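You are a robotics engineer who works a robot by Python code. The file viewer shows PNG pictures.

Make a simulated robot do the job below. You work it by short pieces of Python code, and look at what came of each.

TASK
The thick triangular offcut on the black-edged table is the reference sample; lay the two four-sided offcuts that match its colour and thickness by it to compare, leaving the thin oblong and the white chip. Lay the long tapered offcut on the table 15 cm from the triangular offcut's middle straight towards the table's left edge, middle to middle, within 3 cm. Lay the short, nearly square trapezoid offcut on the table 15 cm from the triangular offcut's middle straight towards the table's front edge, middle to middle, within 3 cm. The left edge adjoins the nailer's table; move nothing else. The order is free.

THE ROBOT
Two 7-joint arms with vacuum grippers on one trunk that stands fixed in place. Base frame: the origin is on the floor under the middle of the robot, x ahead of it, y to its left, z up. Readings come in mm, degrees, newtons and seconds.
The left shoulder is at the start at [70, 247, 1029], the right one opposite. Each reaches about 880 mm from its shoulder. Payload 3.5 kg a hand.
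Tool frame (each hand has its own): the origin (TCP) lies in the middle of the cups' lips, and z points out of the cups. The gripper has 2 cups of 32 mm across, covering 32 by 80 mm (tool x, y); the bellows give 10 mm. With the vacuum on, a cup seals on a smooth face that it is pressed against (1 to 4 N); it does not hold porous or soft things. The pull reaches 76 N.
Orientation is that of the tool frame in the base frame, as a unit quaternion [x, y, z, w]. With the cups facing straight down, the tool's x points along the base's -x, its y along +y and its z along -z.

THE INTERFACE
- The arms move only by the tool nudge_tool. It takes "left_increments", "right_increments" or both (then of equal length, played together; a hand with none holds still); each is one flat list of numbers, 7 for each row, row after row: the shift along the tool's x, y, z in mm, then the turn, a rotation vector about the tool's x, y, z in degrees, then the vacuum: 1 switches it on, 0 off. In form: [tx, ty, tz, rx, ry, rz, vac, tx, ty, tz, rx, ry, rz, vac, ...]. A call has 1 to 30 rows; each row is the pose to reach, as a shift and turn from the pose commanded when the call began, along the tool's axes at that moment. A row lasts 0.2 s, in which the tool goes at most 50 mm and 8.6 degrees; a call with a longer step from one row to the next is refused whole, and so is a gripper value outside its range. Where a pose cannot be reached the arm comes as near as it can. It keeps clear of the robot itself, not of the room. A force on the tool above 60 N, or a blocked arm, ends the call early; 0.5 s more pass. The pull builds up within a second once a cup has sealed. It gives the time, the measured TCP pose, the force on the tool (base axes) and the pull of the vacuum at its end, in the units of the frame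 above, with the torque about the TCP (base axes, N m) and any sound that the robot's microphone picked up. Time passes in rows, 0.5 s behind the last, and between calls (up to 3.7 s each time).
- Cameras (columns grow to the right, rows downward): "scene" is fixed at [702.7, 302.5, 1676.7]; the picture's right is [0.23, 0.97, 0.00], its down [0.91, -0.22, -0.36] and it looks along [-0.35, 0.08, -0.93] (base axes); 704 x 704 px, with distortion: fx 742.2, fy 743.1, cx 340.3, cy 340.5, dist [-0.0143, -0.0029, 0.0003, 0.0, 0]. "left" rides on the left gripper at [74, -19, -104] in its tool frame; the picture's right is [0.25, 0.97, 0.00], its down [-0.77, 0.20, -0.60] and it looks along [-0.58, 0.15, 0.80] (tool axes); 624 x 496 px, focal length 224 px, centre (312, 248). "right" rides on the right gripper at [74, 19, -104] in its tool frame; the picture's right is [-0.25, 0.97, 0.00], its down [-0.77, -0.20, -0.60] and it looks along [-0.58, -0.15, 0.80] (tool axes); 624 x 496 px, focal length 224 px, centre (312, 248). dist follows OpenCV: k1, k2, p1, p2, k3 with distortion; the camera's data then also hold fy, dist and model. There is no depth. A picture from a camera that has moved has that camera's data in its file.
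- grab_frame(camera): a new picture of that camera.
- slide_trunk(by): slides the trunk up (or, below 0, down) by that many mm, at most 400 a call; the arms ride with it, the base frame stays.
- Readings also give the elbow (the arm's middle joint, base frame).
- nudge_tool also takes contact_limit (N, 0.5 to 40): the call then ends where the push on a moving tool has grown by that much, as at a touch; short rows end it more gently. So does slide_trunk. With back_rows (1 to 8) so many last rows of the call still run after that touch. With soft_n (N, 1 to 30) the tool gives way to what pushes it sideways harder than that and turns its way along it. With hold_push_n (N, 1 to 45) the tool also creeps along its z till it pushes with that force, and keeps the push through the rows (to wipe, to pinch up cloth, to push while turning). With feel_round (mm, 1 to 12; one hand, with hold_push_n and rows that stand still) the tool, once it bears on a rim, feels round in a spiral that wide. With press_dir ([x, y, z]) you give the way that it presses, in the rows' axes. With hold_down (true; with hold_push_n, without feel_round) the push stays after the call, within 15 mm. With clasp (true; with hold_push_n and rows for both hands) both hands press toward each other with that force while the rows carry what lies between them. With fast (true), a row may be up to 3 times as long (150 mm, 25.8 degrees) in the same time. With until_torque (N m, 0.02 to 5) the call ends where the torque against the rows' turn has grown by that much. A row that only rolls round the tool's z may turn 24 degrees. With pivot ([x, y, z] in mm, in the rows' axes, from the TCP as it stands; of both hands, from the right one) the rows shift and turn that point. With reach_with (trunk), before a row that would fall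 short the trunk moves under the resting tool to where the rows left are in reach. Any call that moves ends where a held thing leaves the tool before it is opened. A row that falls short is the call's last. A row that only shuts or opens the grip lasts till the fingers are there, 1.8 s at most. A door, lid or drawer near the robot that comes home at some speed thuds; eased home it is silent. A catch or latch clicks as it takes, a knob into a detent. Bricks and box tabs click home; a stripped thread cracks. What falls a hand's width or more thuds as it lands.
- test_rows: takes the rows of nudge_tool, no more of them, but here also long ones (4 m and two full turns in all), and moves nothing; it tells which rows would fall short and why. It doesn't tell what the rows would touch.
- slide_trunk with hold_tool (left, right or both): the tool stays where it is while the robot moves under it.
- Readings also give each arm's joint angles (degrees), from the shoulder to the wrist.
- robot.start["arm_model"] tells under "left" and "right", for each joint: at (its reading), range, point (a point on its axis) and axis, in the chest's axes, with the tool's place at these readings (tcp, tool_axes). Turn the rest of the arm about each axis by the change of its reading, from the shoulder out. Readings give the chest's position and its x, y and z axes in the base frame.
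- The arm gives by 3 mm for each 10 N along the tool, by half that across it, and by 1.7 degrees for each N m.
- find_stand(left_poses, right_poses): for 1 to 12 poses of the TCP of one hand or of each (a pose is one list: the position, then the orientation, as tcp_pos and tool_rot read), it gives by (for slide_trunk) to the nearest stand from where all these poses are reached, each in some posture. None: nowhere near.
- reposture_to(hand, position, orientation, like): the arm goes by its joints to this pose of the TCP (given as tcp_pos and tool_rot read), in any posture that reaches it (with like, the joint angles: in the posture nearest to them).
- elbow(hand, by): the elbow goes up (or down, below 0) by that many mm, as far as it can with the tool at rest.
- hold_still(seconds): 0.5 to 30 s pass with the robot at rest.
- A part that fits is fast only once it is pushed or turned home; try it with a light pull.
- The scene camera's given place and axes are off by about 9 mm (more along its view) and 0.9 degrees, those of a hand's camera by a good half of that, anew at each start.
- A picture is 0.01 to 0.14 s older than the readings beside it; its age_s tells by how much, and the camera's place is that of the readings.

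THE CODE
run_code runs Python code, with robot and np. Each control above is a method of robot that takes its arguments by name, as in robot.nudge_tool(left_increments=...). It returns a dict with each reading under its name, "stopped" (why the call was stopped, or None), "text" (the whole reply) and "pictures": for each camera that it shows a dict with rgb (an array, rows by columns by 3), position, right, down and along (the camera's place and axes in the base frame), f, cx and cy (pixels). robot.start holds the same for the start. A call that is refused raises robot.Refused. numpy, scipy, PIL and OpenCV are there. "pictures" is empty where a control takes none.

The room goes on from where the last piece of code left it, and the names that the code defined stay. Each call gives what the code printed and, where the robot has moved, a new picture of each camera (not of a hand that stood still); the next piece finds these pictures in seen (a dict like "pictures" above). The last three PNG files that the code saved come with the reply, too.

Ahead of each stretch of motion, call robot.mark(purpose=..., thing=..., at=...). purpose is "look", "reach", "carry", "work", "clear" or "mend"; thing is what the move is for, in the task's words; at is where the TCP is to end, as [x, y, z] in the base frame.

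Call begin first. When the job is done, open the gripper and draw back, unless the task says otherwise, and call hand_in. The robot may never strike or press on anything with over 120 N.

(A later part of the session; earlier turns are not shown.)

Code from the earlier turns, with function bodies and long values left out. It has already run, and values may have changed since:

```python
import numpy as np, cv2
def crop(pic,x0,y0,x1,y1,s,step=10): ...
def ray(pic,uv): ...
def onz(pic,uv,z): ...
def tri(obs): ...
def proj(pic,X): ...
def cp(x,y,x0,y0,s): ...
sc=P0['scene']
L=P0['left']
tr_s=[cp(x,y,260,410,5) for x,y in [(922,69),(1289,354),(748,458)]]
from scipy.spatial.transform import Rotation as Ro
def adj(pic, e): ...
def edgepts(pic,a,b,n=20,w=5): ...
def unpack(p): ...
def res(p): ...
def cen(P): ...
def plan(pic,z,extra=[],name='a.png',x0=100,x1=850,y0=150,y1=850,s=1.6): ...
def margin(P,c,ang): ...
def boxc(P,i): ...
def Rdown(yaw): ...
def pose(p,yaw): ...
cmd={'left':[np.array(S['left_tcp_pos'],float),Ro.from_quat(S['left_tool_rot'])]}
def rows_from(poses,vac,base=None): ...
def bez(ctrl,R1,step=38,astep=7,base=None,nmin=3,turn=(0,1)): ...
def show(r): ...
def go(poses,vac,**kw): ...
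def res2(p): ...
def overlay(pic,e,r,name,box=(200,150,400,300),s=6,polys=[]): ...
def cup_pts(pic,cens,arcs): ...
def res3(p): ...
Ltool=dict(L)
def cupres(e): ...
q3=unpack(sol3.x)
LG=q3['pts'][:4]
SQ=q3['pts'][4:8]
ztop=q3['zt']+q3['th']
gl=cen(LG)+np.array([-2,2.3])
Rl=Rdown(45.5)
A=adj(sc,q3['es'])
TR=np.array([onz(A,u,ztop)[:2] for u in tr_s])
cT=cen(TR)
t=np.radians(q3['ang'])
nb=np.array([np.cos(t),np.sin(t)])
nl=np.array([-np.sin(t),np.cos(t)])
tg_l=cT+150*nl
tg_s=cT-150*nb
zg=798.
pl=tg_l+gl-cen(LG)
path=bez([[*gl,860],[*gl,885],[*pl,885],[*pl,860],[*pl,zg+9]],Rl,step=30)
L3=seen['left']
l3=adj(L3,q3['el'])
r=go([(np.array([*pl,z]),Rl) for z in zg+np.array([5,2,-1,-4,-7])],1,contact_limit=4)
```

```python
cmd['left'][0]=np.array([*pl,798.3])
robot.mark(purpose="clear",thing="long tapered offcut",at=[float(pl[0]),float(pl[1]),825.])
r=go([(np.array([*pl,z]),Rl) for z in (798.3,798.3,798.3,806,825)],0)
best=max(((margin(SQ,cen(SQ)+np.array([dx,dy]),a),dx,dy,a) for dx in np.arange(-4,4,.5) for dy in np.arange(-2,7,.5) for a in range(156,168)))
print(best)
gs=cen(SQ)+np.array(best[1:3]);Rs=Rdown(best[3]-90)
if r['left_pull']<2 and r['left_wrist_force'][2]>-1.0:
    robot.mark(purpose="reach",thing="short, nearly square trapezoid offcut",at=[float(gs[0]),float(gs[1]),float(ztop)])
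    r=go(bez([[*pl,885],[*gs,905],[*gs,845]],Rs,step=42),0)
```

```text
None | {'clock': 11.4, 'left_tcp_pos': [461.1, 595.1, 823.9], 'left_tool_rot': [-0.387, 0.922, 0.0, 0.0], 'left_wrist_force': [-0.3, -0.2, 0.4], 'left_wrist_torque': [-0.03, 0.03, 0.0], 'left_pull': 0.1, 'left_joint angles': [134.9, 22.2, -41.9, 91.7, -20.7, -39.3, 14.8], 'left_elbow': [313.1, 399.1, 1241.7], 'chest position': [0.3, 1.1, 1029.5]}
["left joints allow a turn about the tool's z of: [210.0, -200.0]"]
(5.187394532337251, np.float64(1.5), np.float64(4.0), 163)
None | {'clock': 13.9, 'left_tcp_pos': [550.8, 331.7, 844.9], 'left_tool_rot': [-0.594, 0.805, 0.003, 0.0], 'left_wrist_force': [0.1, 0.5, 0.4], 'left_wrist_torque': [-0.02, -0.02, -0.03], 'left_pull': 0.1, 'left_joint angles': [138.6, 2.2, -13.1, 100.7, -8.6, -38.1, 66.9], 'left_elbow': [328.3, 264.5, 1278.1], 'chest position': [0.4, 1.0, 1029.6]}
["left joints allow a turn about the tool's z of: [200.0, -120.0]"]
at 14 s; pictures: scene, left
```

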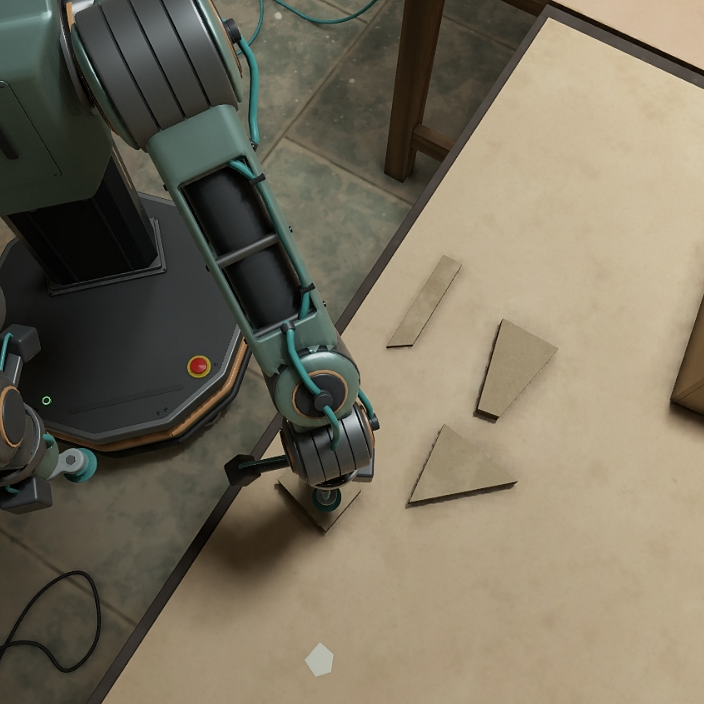

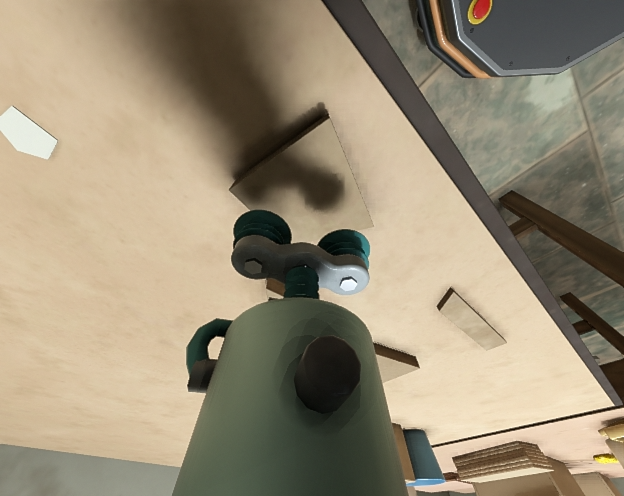

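```python
L4=seen['left'];r4=r;l4=adj(L4,q3['el'])
print([proj(l4,[*p,ztop]) for p in SQ], gs)
Rt=Ro.from_quat(r['left_tool_rot']);print(Rt.inv().apply(L4['position']-np.array(r['left_tcp_pos'])), L4['position']-Rt.apply([74,-19,-104]))
crop(L4,210,90,400,260,6).save('a.png')
crop(seen['scene'],400,300,580,520,6).save('b.png')
```

```text
[array([375.76, 228.77]), array([289.57, 247.82]), array([231.39, 192.38]), array([332.32, 121.47])] [550.23 331.36]
[  73.66  -20.05 -103.76] [551.9  331.71 844.66]
at 14 s; pictures: a.png, b.png
```

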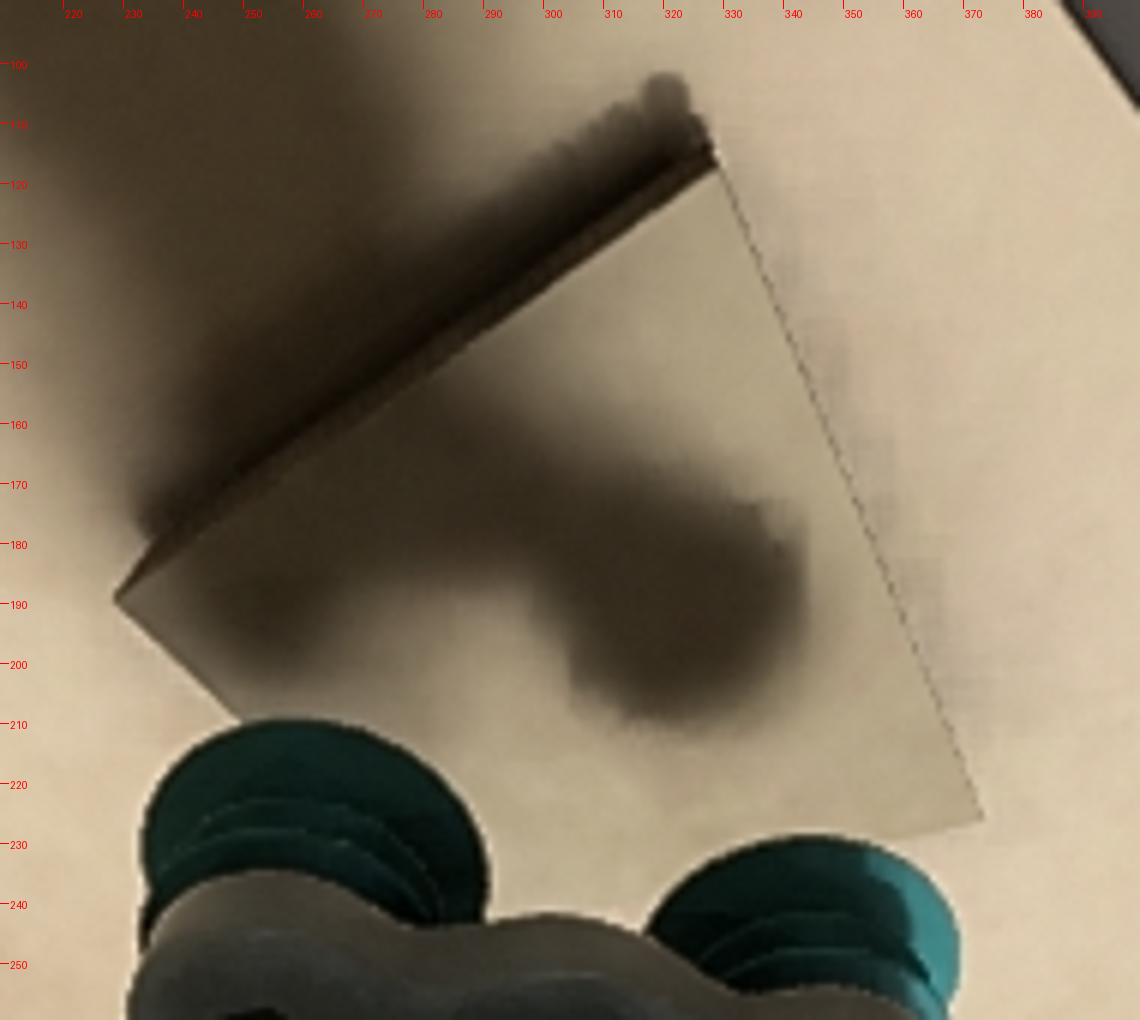

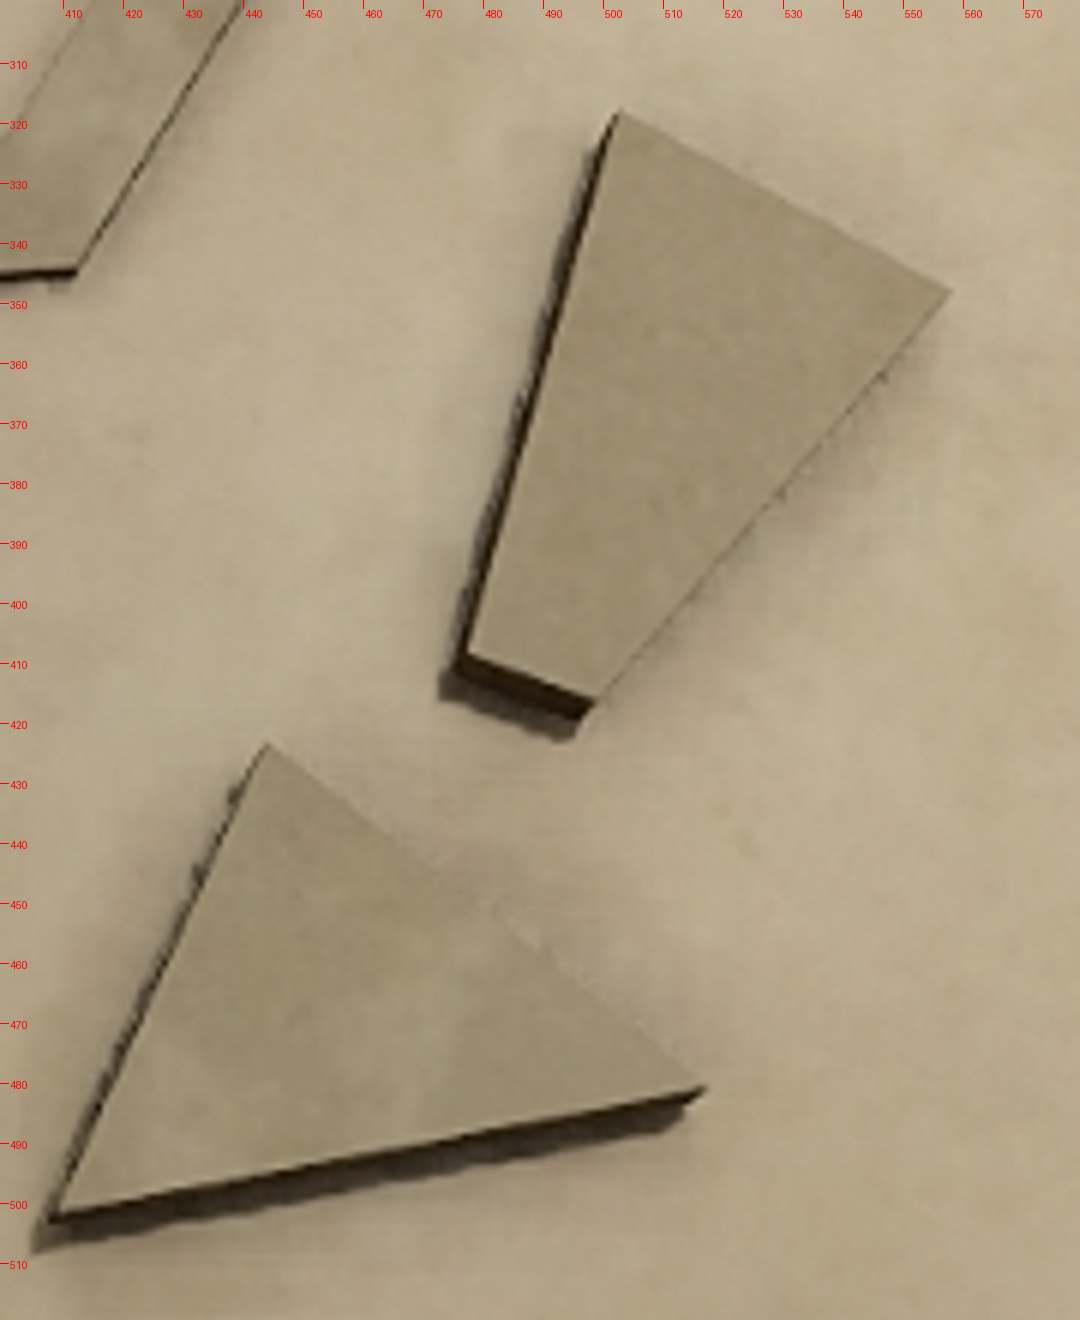

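```python
LG2=np.array([onz(A,cp(x,y,400,300,6),ztop)[:2] for x,y in[(620,109),(953,289),(597,702),(467,652)]])
d=cen(LG2)-cT;print('long: left',d@nl,'back',d@nb)
uv=[cp(x,y,210,90,6) for x,y in[(984,819),(113,600),(719,165)]]
X=np.array([onz(l4,u,799)[:2] for u in uv]);print(X-SQ[[0,2,3]])
lt=adj(Ltool,q3['el'])
Xt=np.array([(cmd['left'][0]+Rs.apply(onz(lt,u,844.8-799)))[:2] for u in uv]);print(Xt-SQ[[0,2,3]])
```

```text
long: left 150.52531019724088 back -0.6437115338634752
[[ 2.02 -2.46]
 [ 1.75 -2.08]
 [ 1.77 -2.35]]
[[ 0.46 -2.83]
 [ 0.38 -2.31]
 [ 0.21 -2.7 ]]
at 14 s; pictures: none, as the robot has not moved
```

```python
sh=np.array([.6,-2.5]);SQ=SQ+sh;gs=gs+sh
robot.mark(purpose="reach",thing="short, nearly square trapezoid offcut",at=[float(gs[0]),float(gs[1]),798.])
r=go(bez([[*gs,828],[*gs,ztop+7]],Rs,step=20),0)
r=go([(np.array([*gs,z]),Rs) for z in ztop+np.array([4,1,-2,-5,-8,-11])],1,contact_limit=5)
```

```text
None | {'clock': 14.9, 'left_tcp_pos': [551.2, 329.2, 806.3], 'left_tool_rot': [-0.594, 0.805, 0.003, 0.0], 'left_wrist_force': [-0.2, -0.4, -0.1], 'left_wrist_torque': [-0.01, 0.01, 0.01], 'left_pull': 0.1, 'left_joint angles': [134.1, 2.6, -12.2, 100.6, -8.1, -33.6, 67.0], 'left_elbow': [345.6, 268.5, 1255.2], 'chest position': [0.4, 0.9, 1029.6]}
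["left joints allow a turn about the tool's z of: [170.0, -130.0]"]
stopped in row 5 (left hand): the force on the tool changed by as much as was asked; the commanded pose now lies on the row's line, as far along as the tool got | {'clock': 16.4, 'left_tcp_pos': [550.4, 328.9, 798.0], 'left_tool_rot': [-0.594, 0.805, 0.002, 0.0], 'left_wrist_force': [0.3, 0.2, 0.5], 'left_wrist_torque': [-0.08, 0.02, 0.02], 'left_pull': 75.4, 'left_joint angles': [133.1, 2.8, -12.1, 100.6, -8.0, -32.7, 66.9], 'left_elbow': [353.6, 269.0, 1250.5], 'chest position': [0.1, 0.7, 1029.6]}
["left joints allow a turn about the tool's z of: [160.0, -130.0]", "stopped in row 5 (left hand): the force on the tool changed by as much as was asked; the commanded pose now lies on the row's line, as far along as the tool got"]
at 16 s; pictures: scene, left
```

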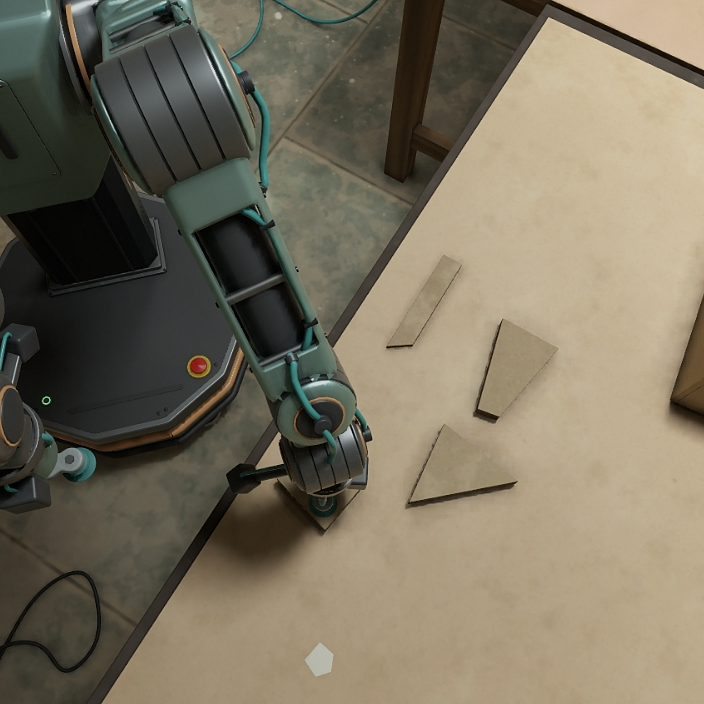

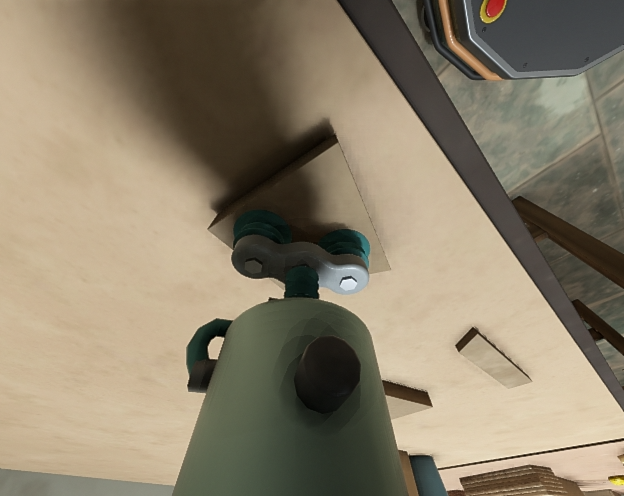

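```python
cmd['left'][0]=np.array([*gs,798.])
ps=tg_s+gs-cen(SQ)+sh/2
print(ps,'gap to the black edge',((SQ-gs+ps)@nb).min()-q3['df'])
robot.mark(purpose="carry",thing="short, nearly square trapezoid offcut",at=[float(ps[0]),float(ps[1]),798.])
r=go(bez([[*gs,835],[*gs,850],[*ps,850],[*ps,835],[*ps,806]],Rs,step=24),1)
if not r['stopped'] and r['left_pull']>50:
    r=go([(np.array([*ps,z]),Rs) for z in zg+np.array([5,2,-1,-4,-7])],1,contact_limit=4)
```

```text
[465.41 383.2 ] gap to the black edge 10.70698372483264
None | {'clock': 18.6, 'left_tcp_pos': [465.9, 384.0, 805.3], 'left_tool_rot': [-0.594, 0.805, 0.002, 0.001], 'left_wrist_force': [0.5, -0.4, -0.1], 'left_wrist_torque': [0.03, 0.03, -0.01], 'left_pull': 75.8, 'left_joint angles': [140.5, 6.8, -20.2, 115.9, -8.2, -24.5, 56.4], 'left_elbow': [314.8, 299.5, 1284.6], 'chest position': [0.2, 0.8, 1029.6]}
["left joints allow a turn about the tool's z of: [240.0, -120.0]"]
stopped in row 4 (left hand): the force on the tool changed by as much as was asked; the commanded pose now lies on the row's line, as far along as the tool got | {'clock': 19.9, 'left_tcp_pos': [464.7, 383.5, 797.9], 'left_tool_rot': [-0.594, 0.805, 0.001, 0.0], 'left_wrist_force': [0.3, 0.4, -0.6], 'left_wrist_torque': [-0.02, 0.02, -0.01], 'left_pull': 75.8, 'left_joint angles': [139.5, 7.1, -19.9, 115.7, -8.2, -23.7, 56.5], 'left_elbow': [320.3, 300.6, 1277.2], 'chest position': [0.2, 0.7, 1029.6]}
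["left joints allow a turn about the tool's z of: [240.0, -120.0]", "stopped in row 4 (left hand): the force on the tool changed by as much as was asked; the commanded pose now lies on the row's line, as far along as the tool got"]
at 20 s; pictures: scene, left
```

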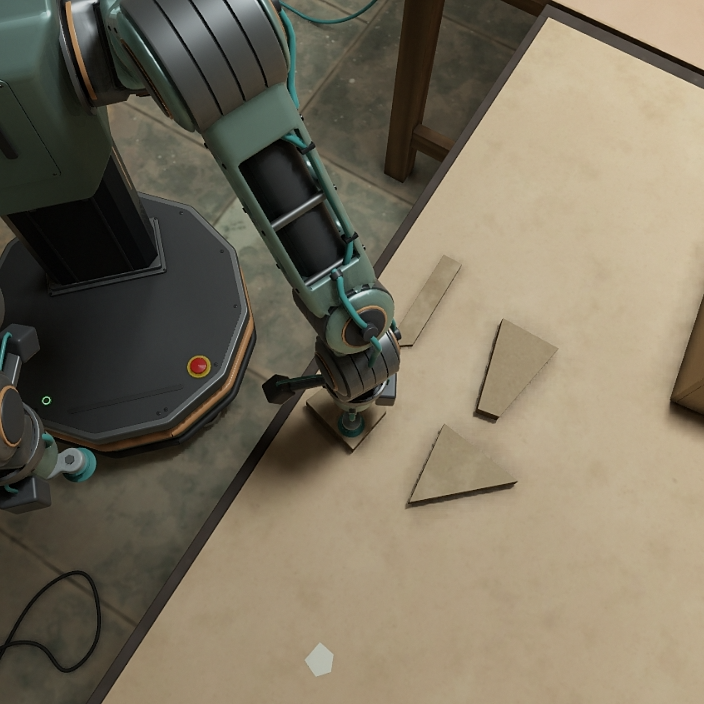

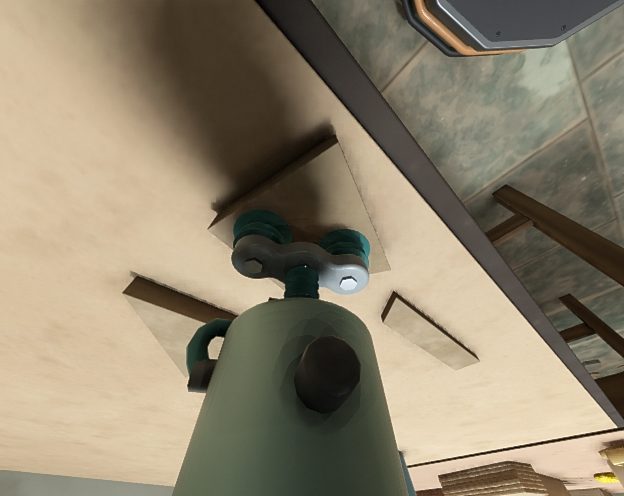

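```python
cmd['left'][0]=np.array([*ps,798.])
end=[385.,400.,960.]
path=[(np.array([*ps,798.]),Rs)]*3+bez([[*ps,860],[*ps,910],end],Rs,step=36)
tt=robot.test_rows(left_increments=rows_from(path,0))['text'];print(tt)
if 'every row' in tt:
    robot.mark(purpose="clear",thing="short, nearly square trapezoid offcut",at=end)
    r=go(path,0)
    crop(seen['scene'],280,240,580,520,4).save('a.png')
```

```text
every row is in reach
None | {'clock': 22.9, 'left_tcp_pos': [385.6, 399.3, 959.9], 'left_tool_rot': [-0.594, 0.805, 0.001, 0.0], 'left_wrist_force': [-0.1, 0.1, -0.1], 'left_wrist_torque': [0.0, -0.02, -0.02], 'left_pull': 0.1, 'left_joint angles': [166.9, -0.4, -31.0, 125.7, -9.4, -42.8, 49.0], 'left_elbow': [178.3, 261.1, 1370.4], 'chest position': [0.5, 0.8, 1030.1]}
["left joints allow a turn about the tool's z of: [220.0, -120.0]"]
at 23 s; pictures: scene, left, a.png
```

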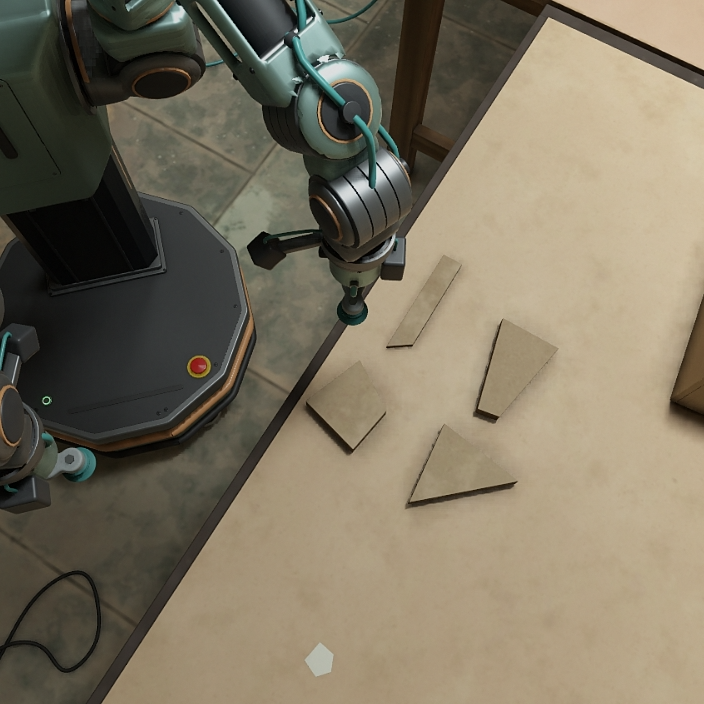

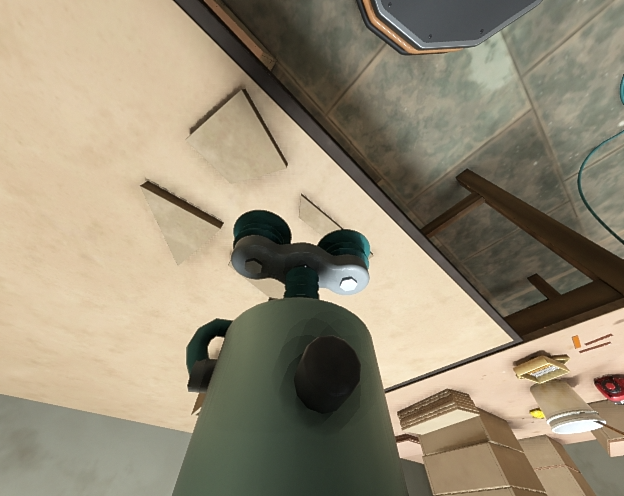

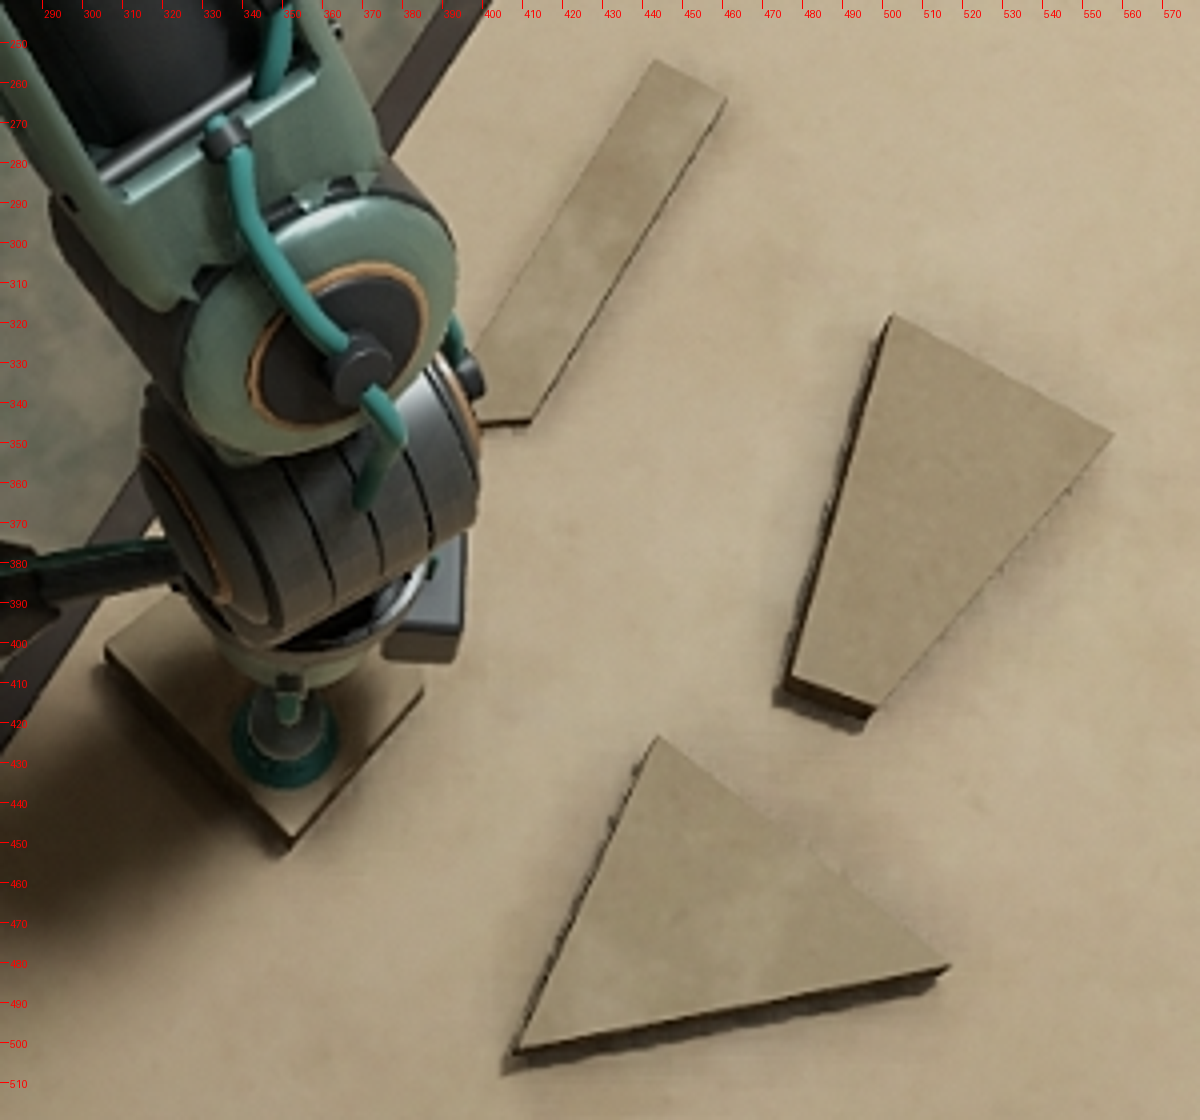

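```python
F=seen['scene']
SQ2=np.array([onz(A,u,ztop)[:2] for u in[(359.5,361),(385.5,410.5),(352,448.5),(305.5,401)]])
d=cen(SQ2)-cT;print('trapezoid: front',-d@nb,'left',d@nl)
d=cen(LG2)-cT;print('long: left',d@nl,'back',d@nb)
plan(adj(F,q3['es']),ztop,[(TR,'red'),([cT],'red'),(LG2,'blue'),(SQ2,'green'),([tg_l],'blue'),([tg_s],'green')],x0=250,x1=780,y0=220,y1=720,s=2)
crop(L if False else seen['left'],380,300,624,496,5).save('b.png')
```

```text
trapezoid: front 149.98418833135392 left 0.3498304234027404
long: left 150.52531019724088 back -0.6437115338634752
at 23 s; pictures: a.png, b.png
```

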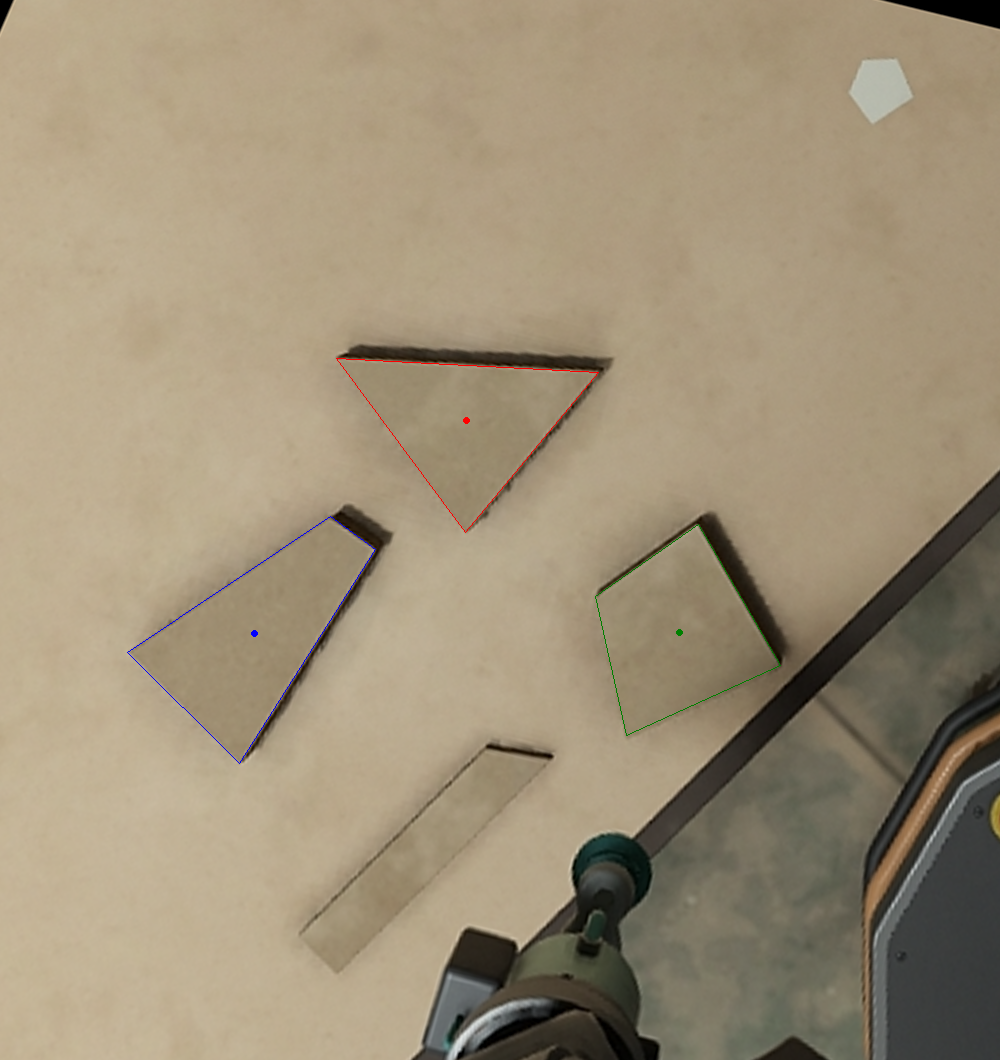

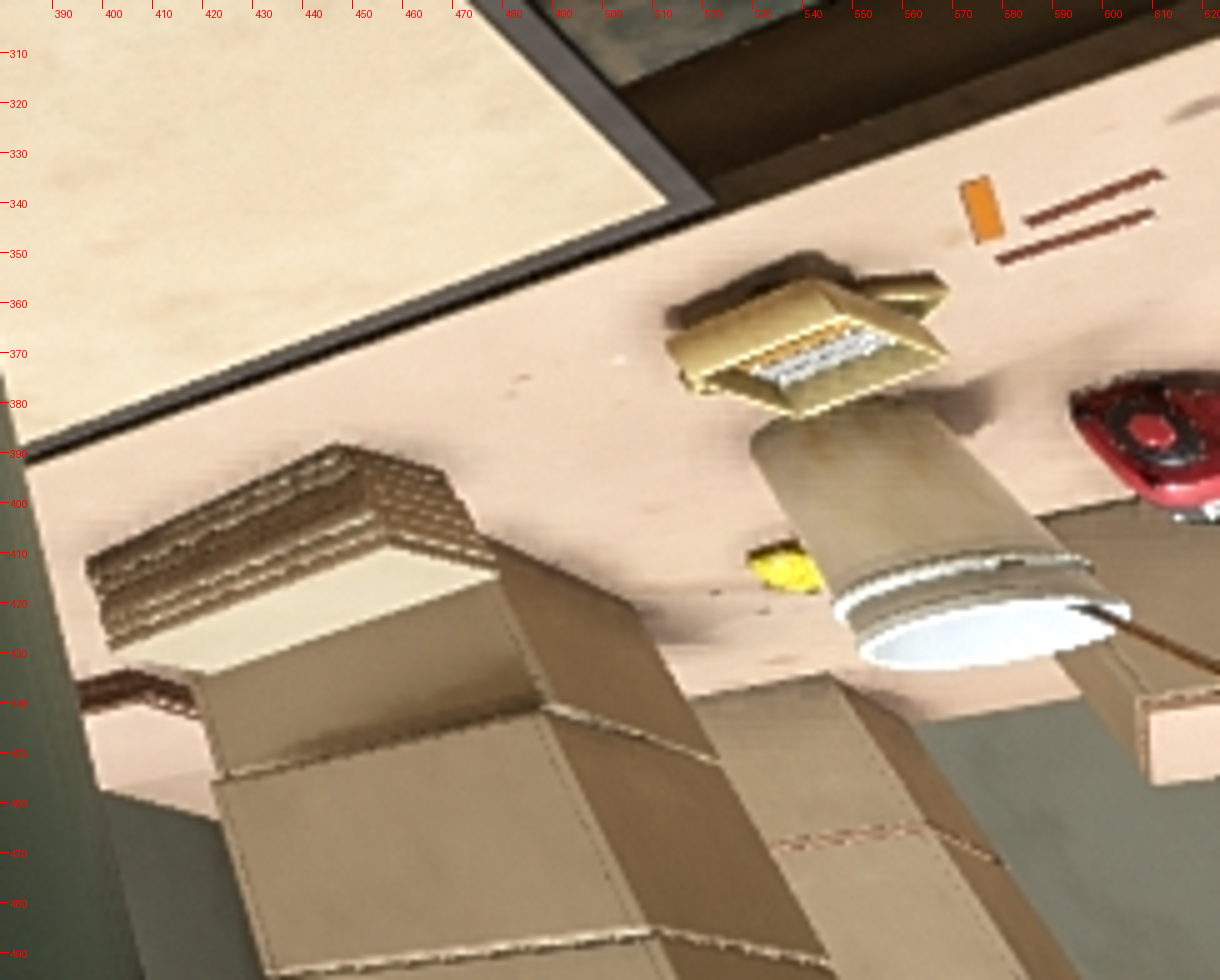

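Request:
hand_in()

```text
Handed in.
```

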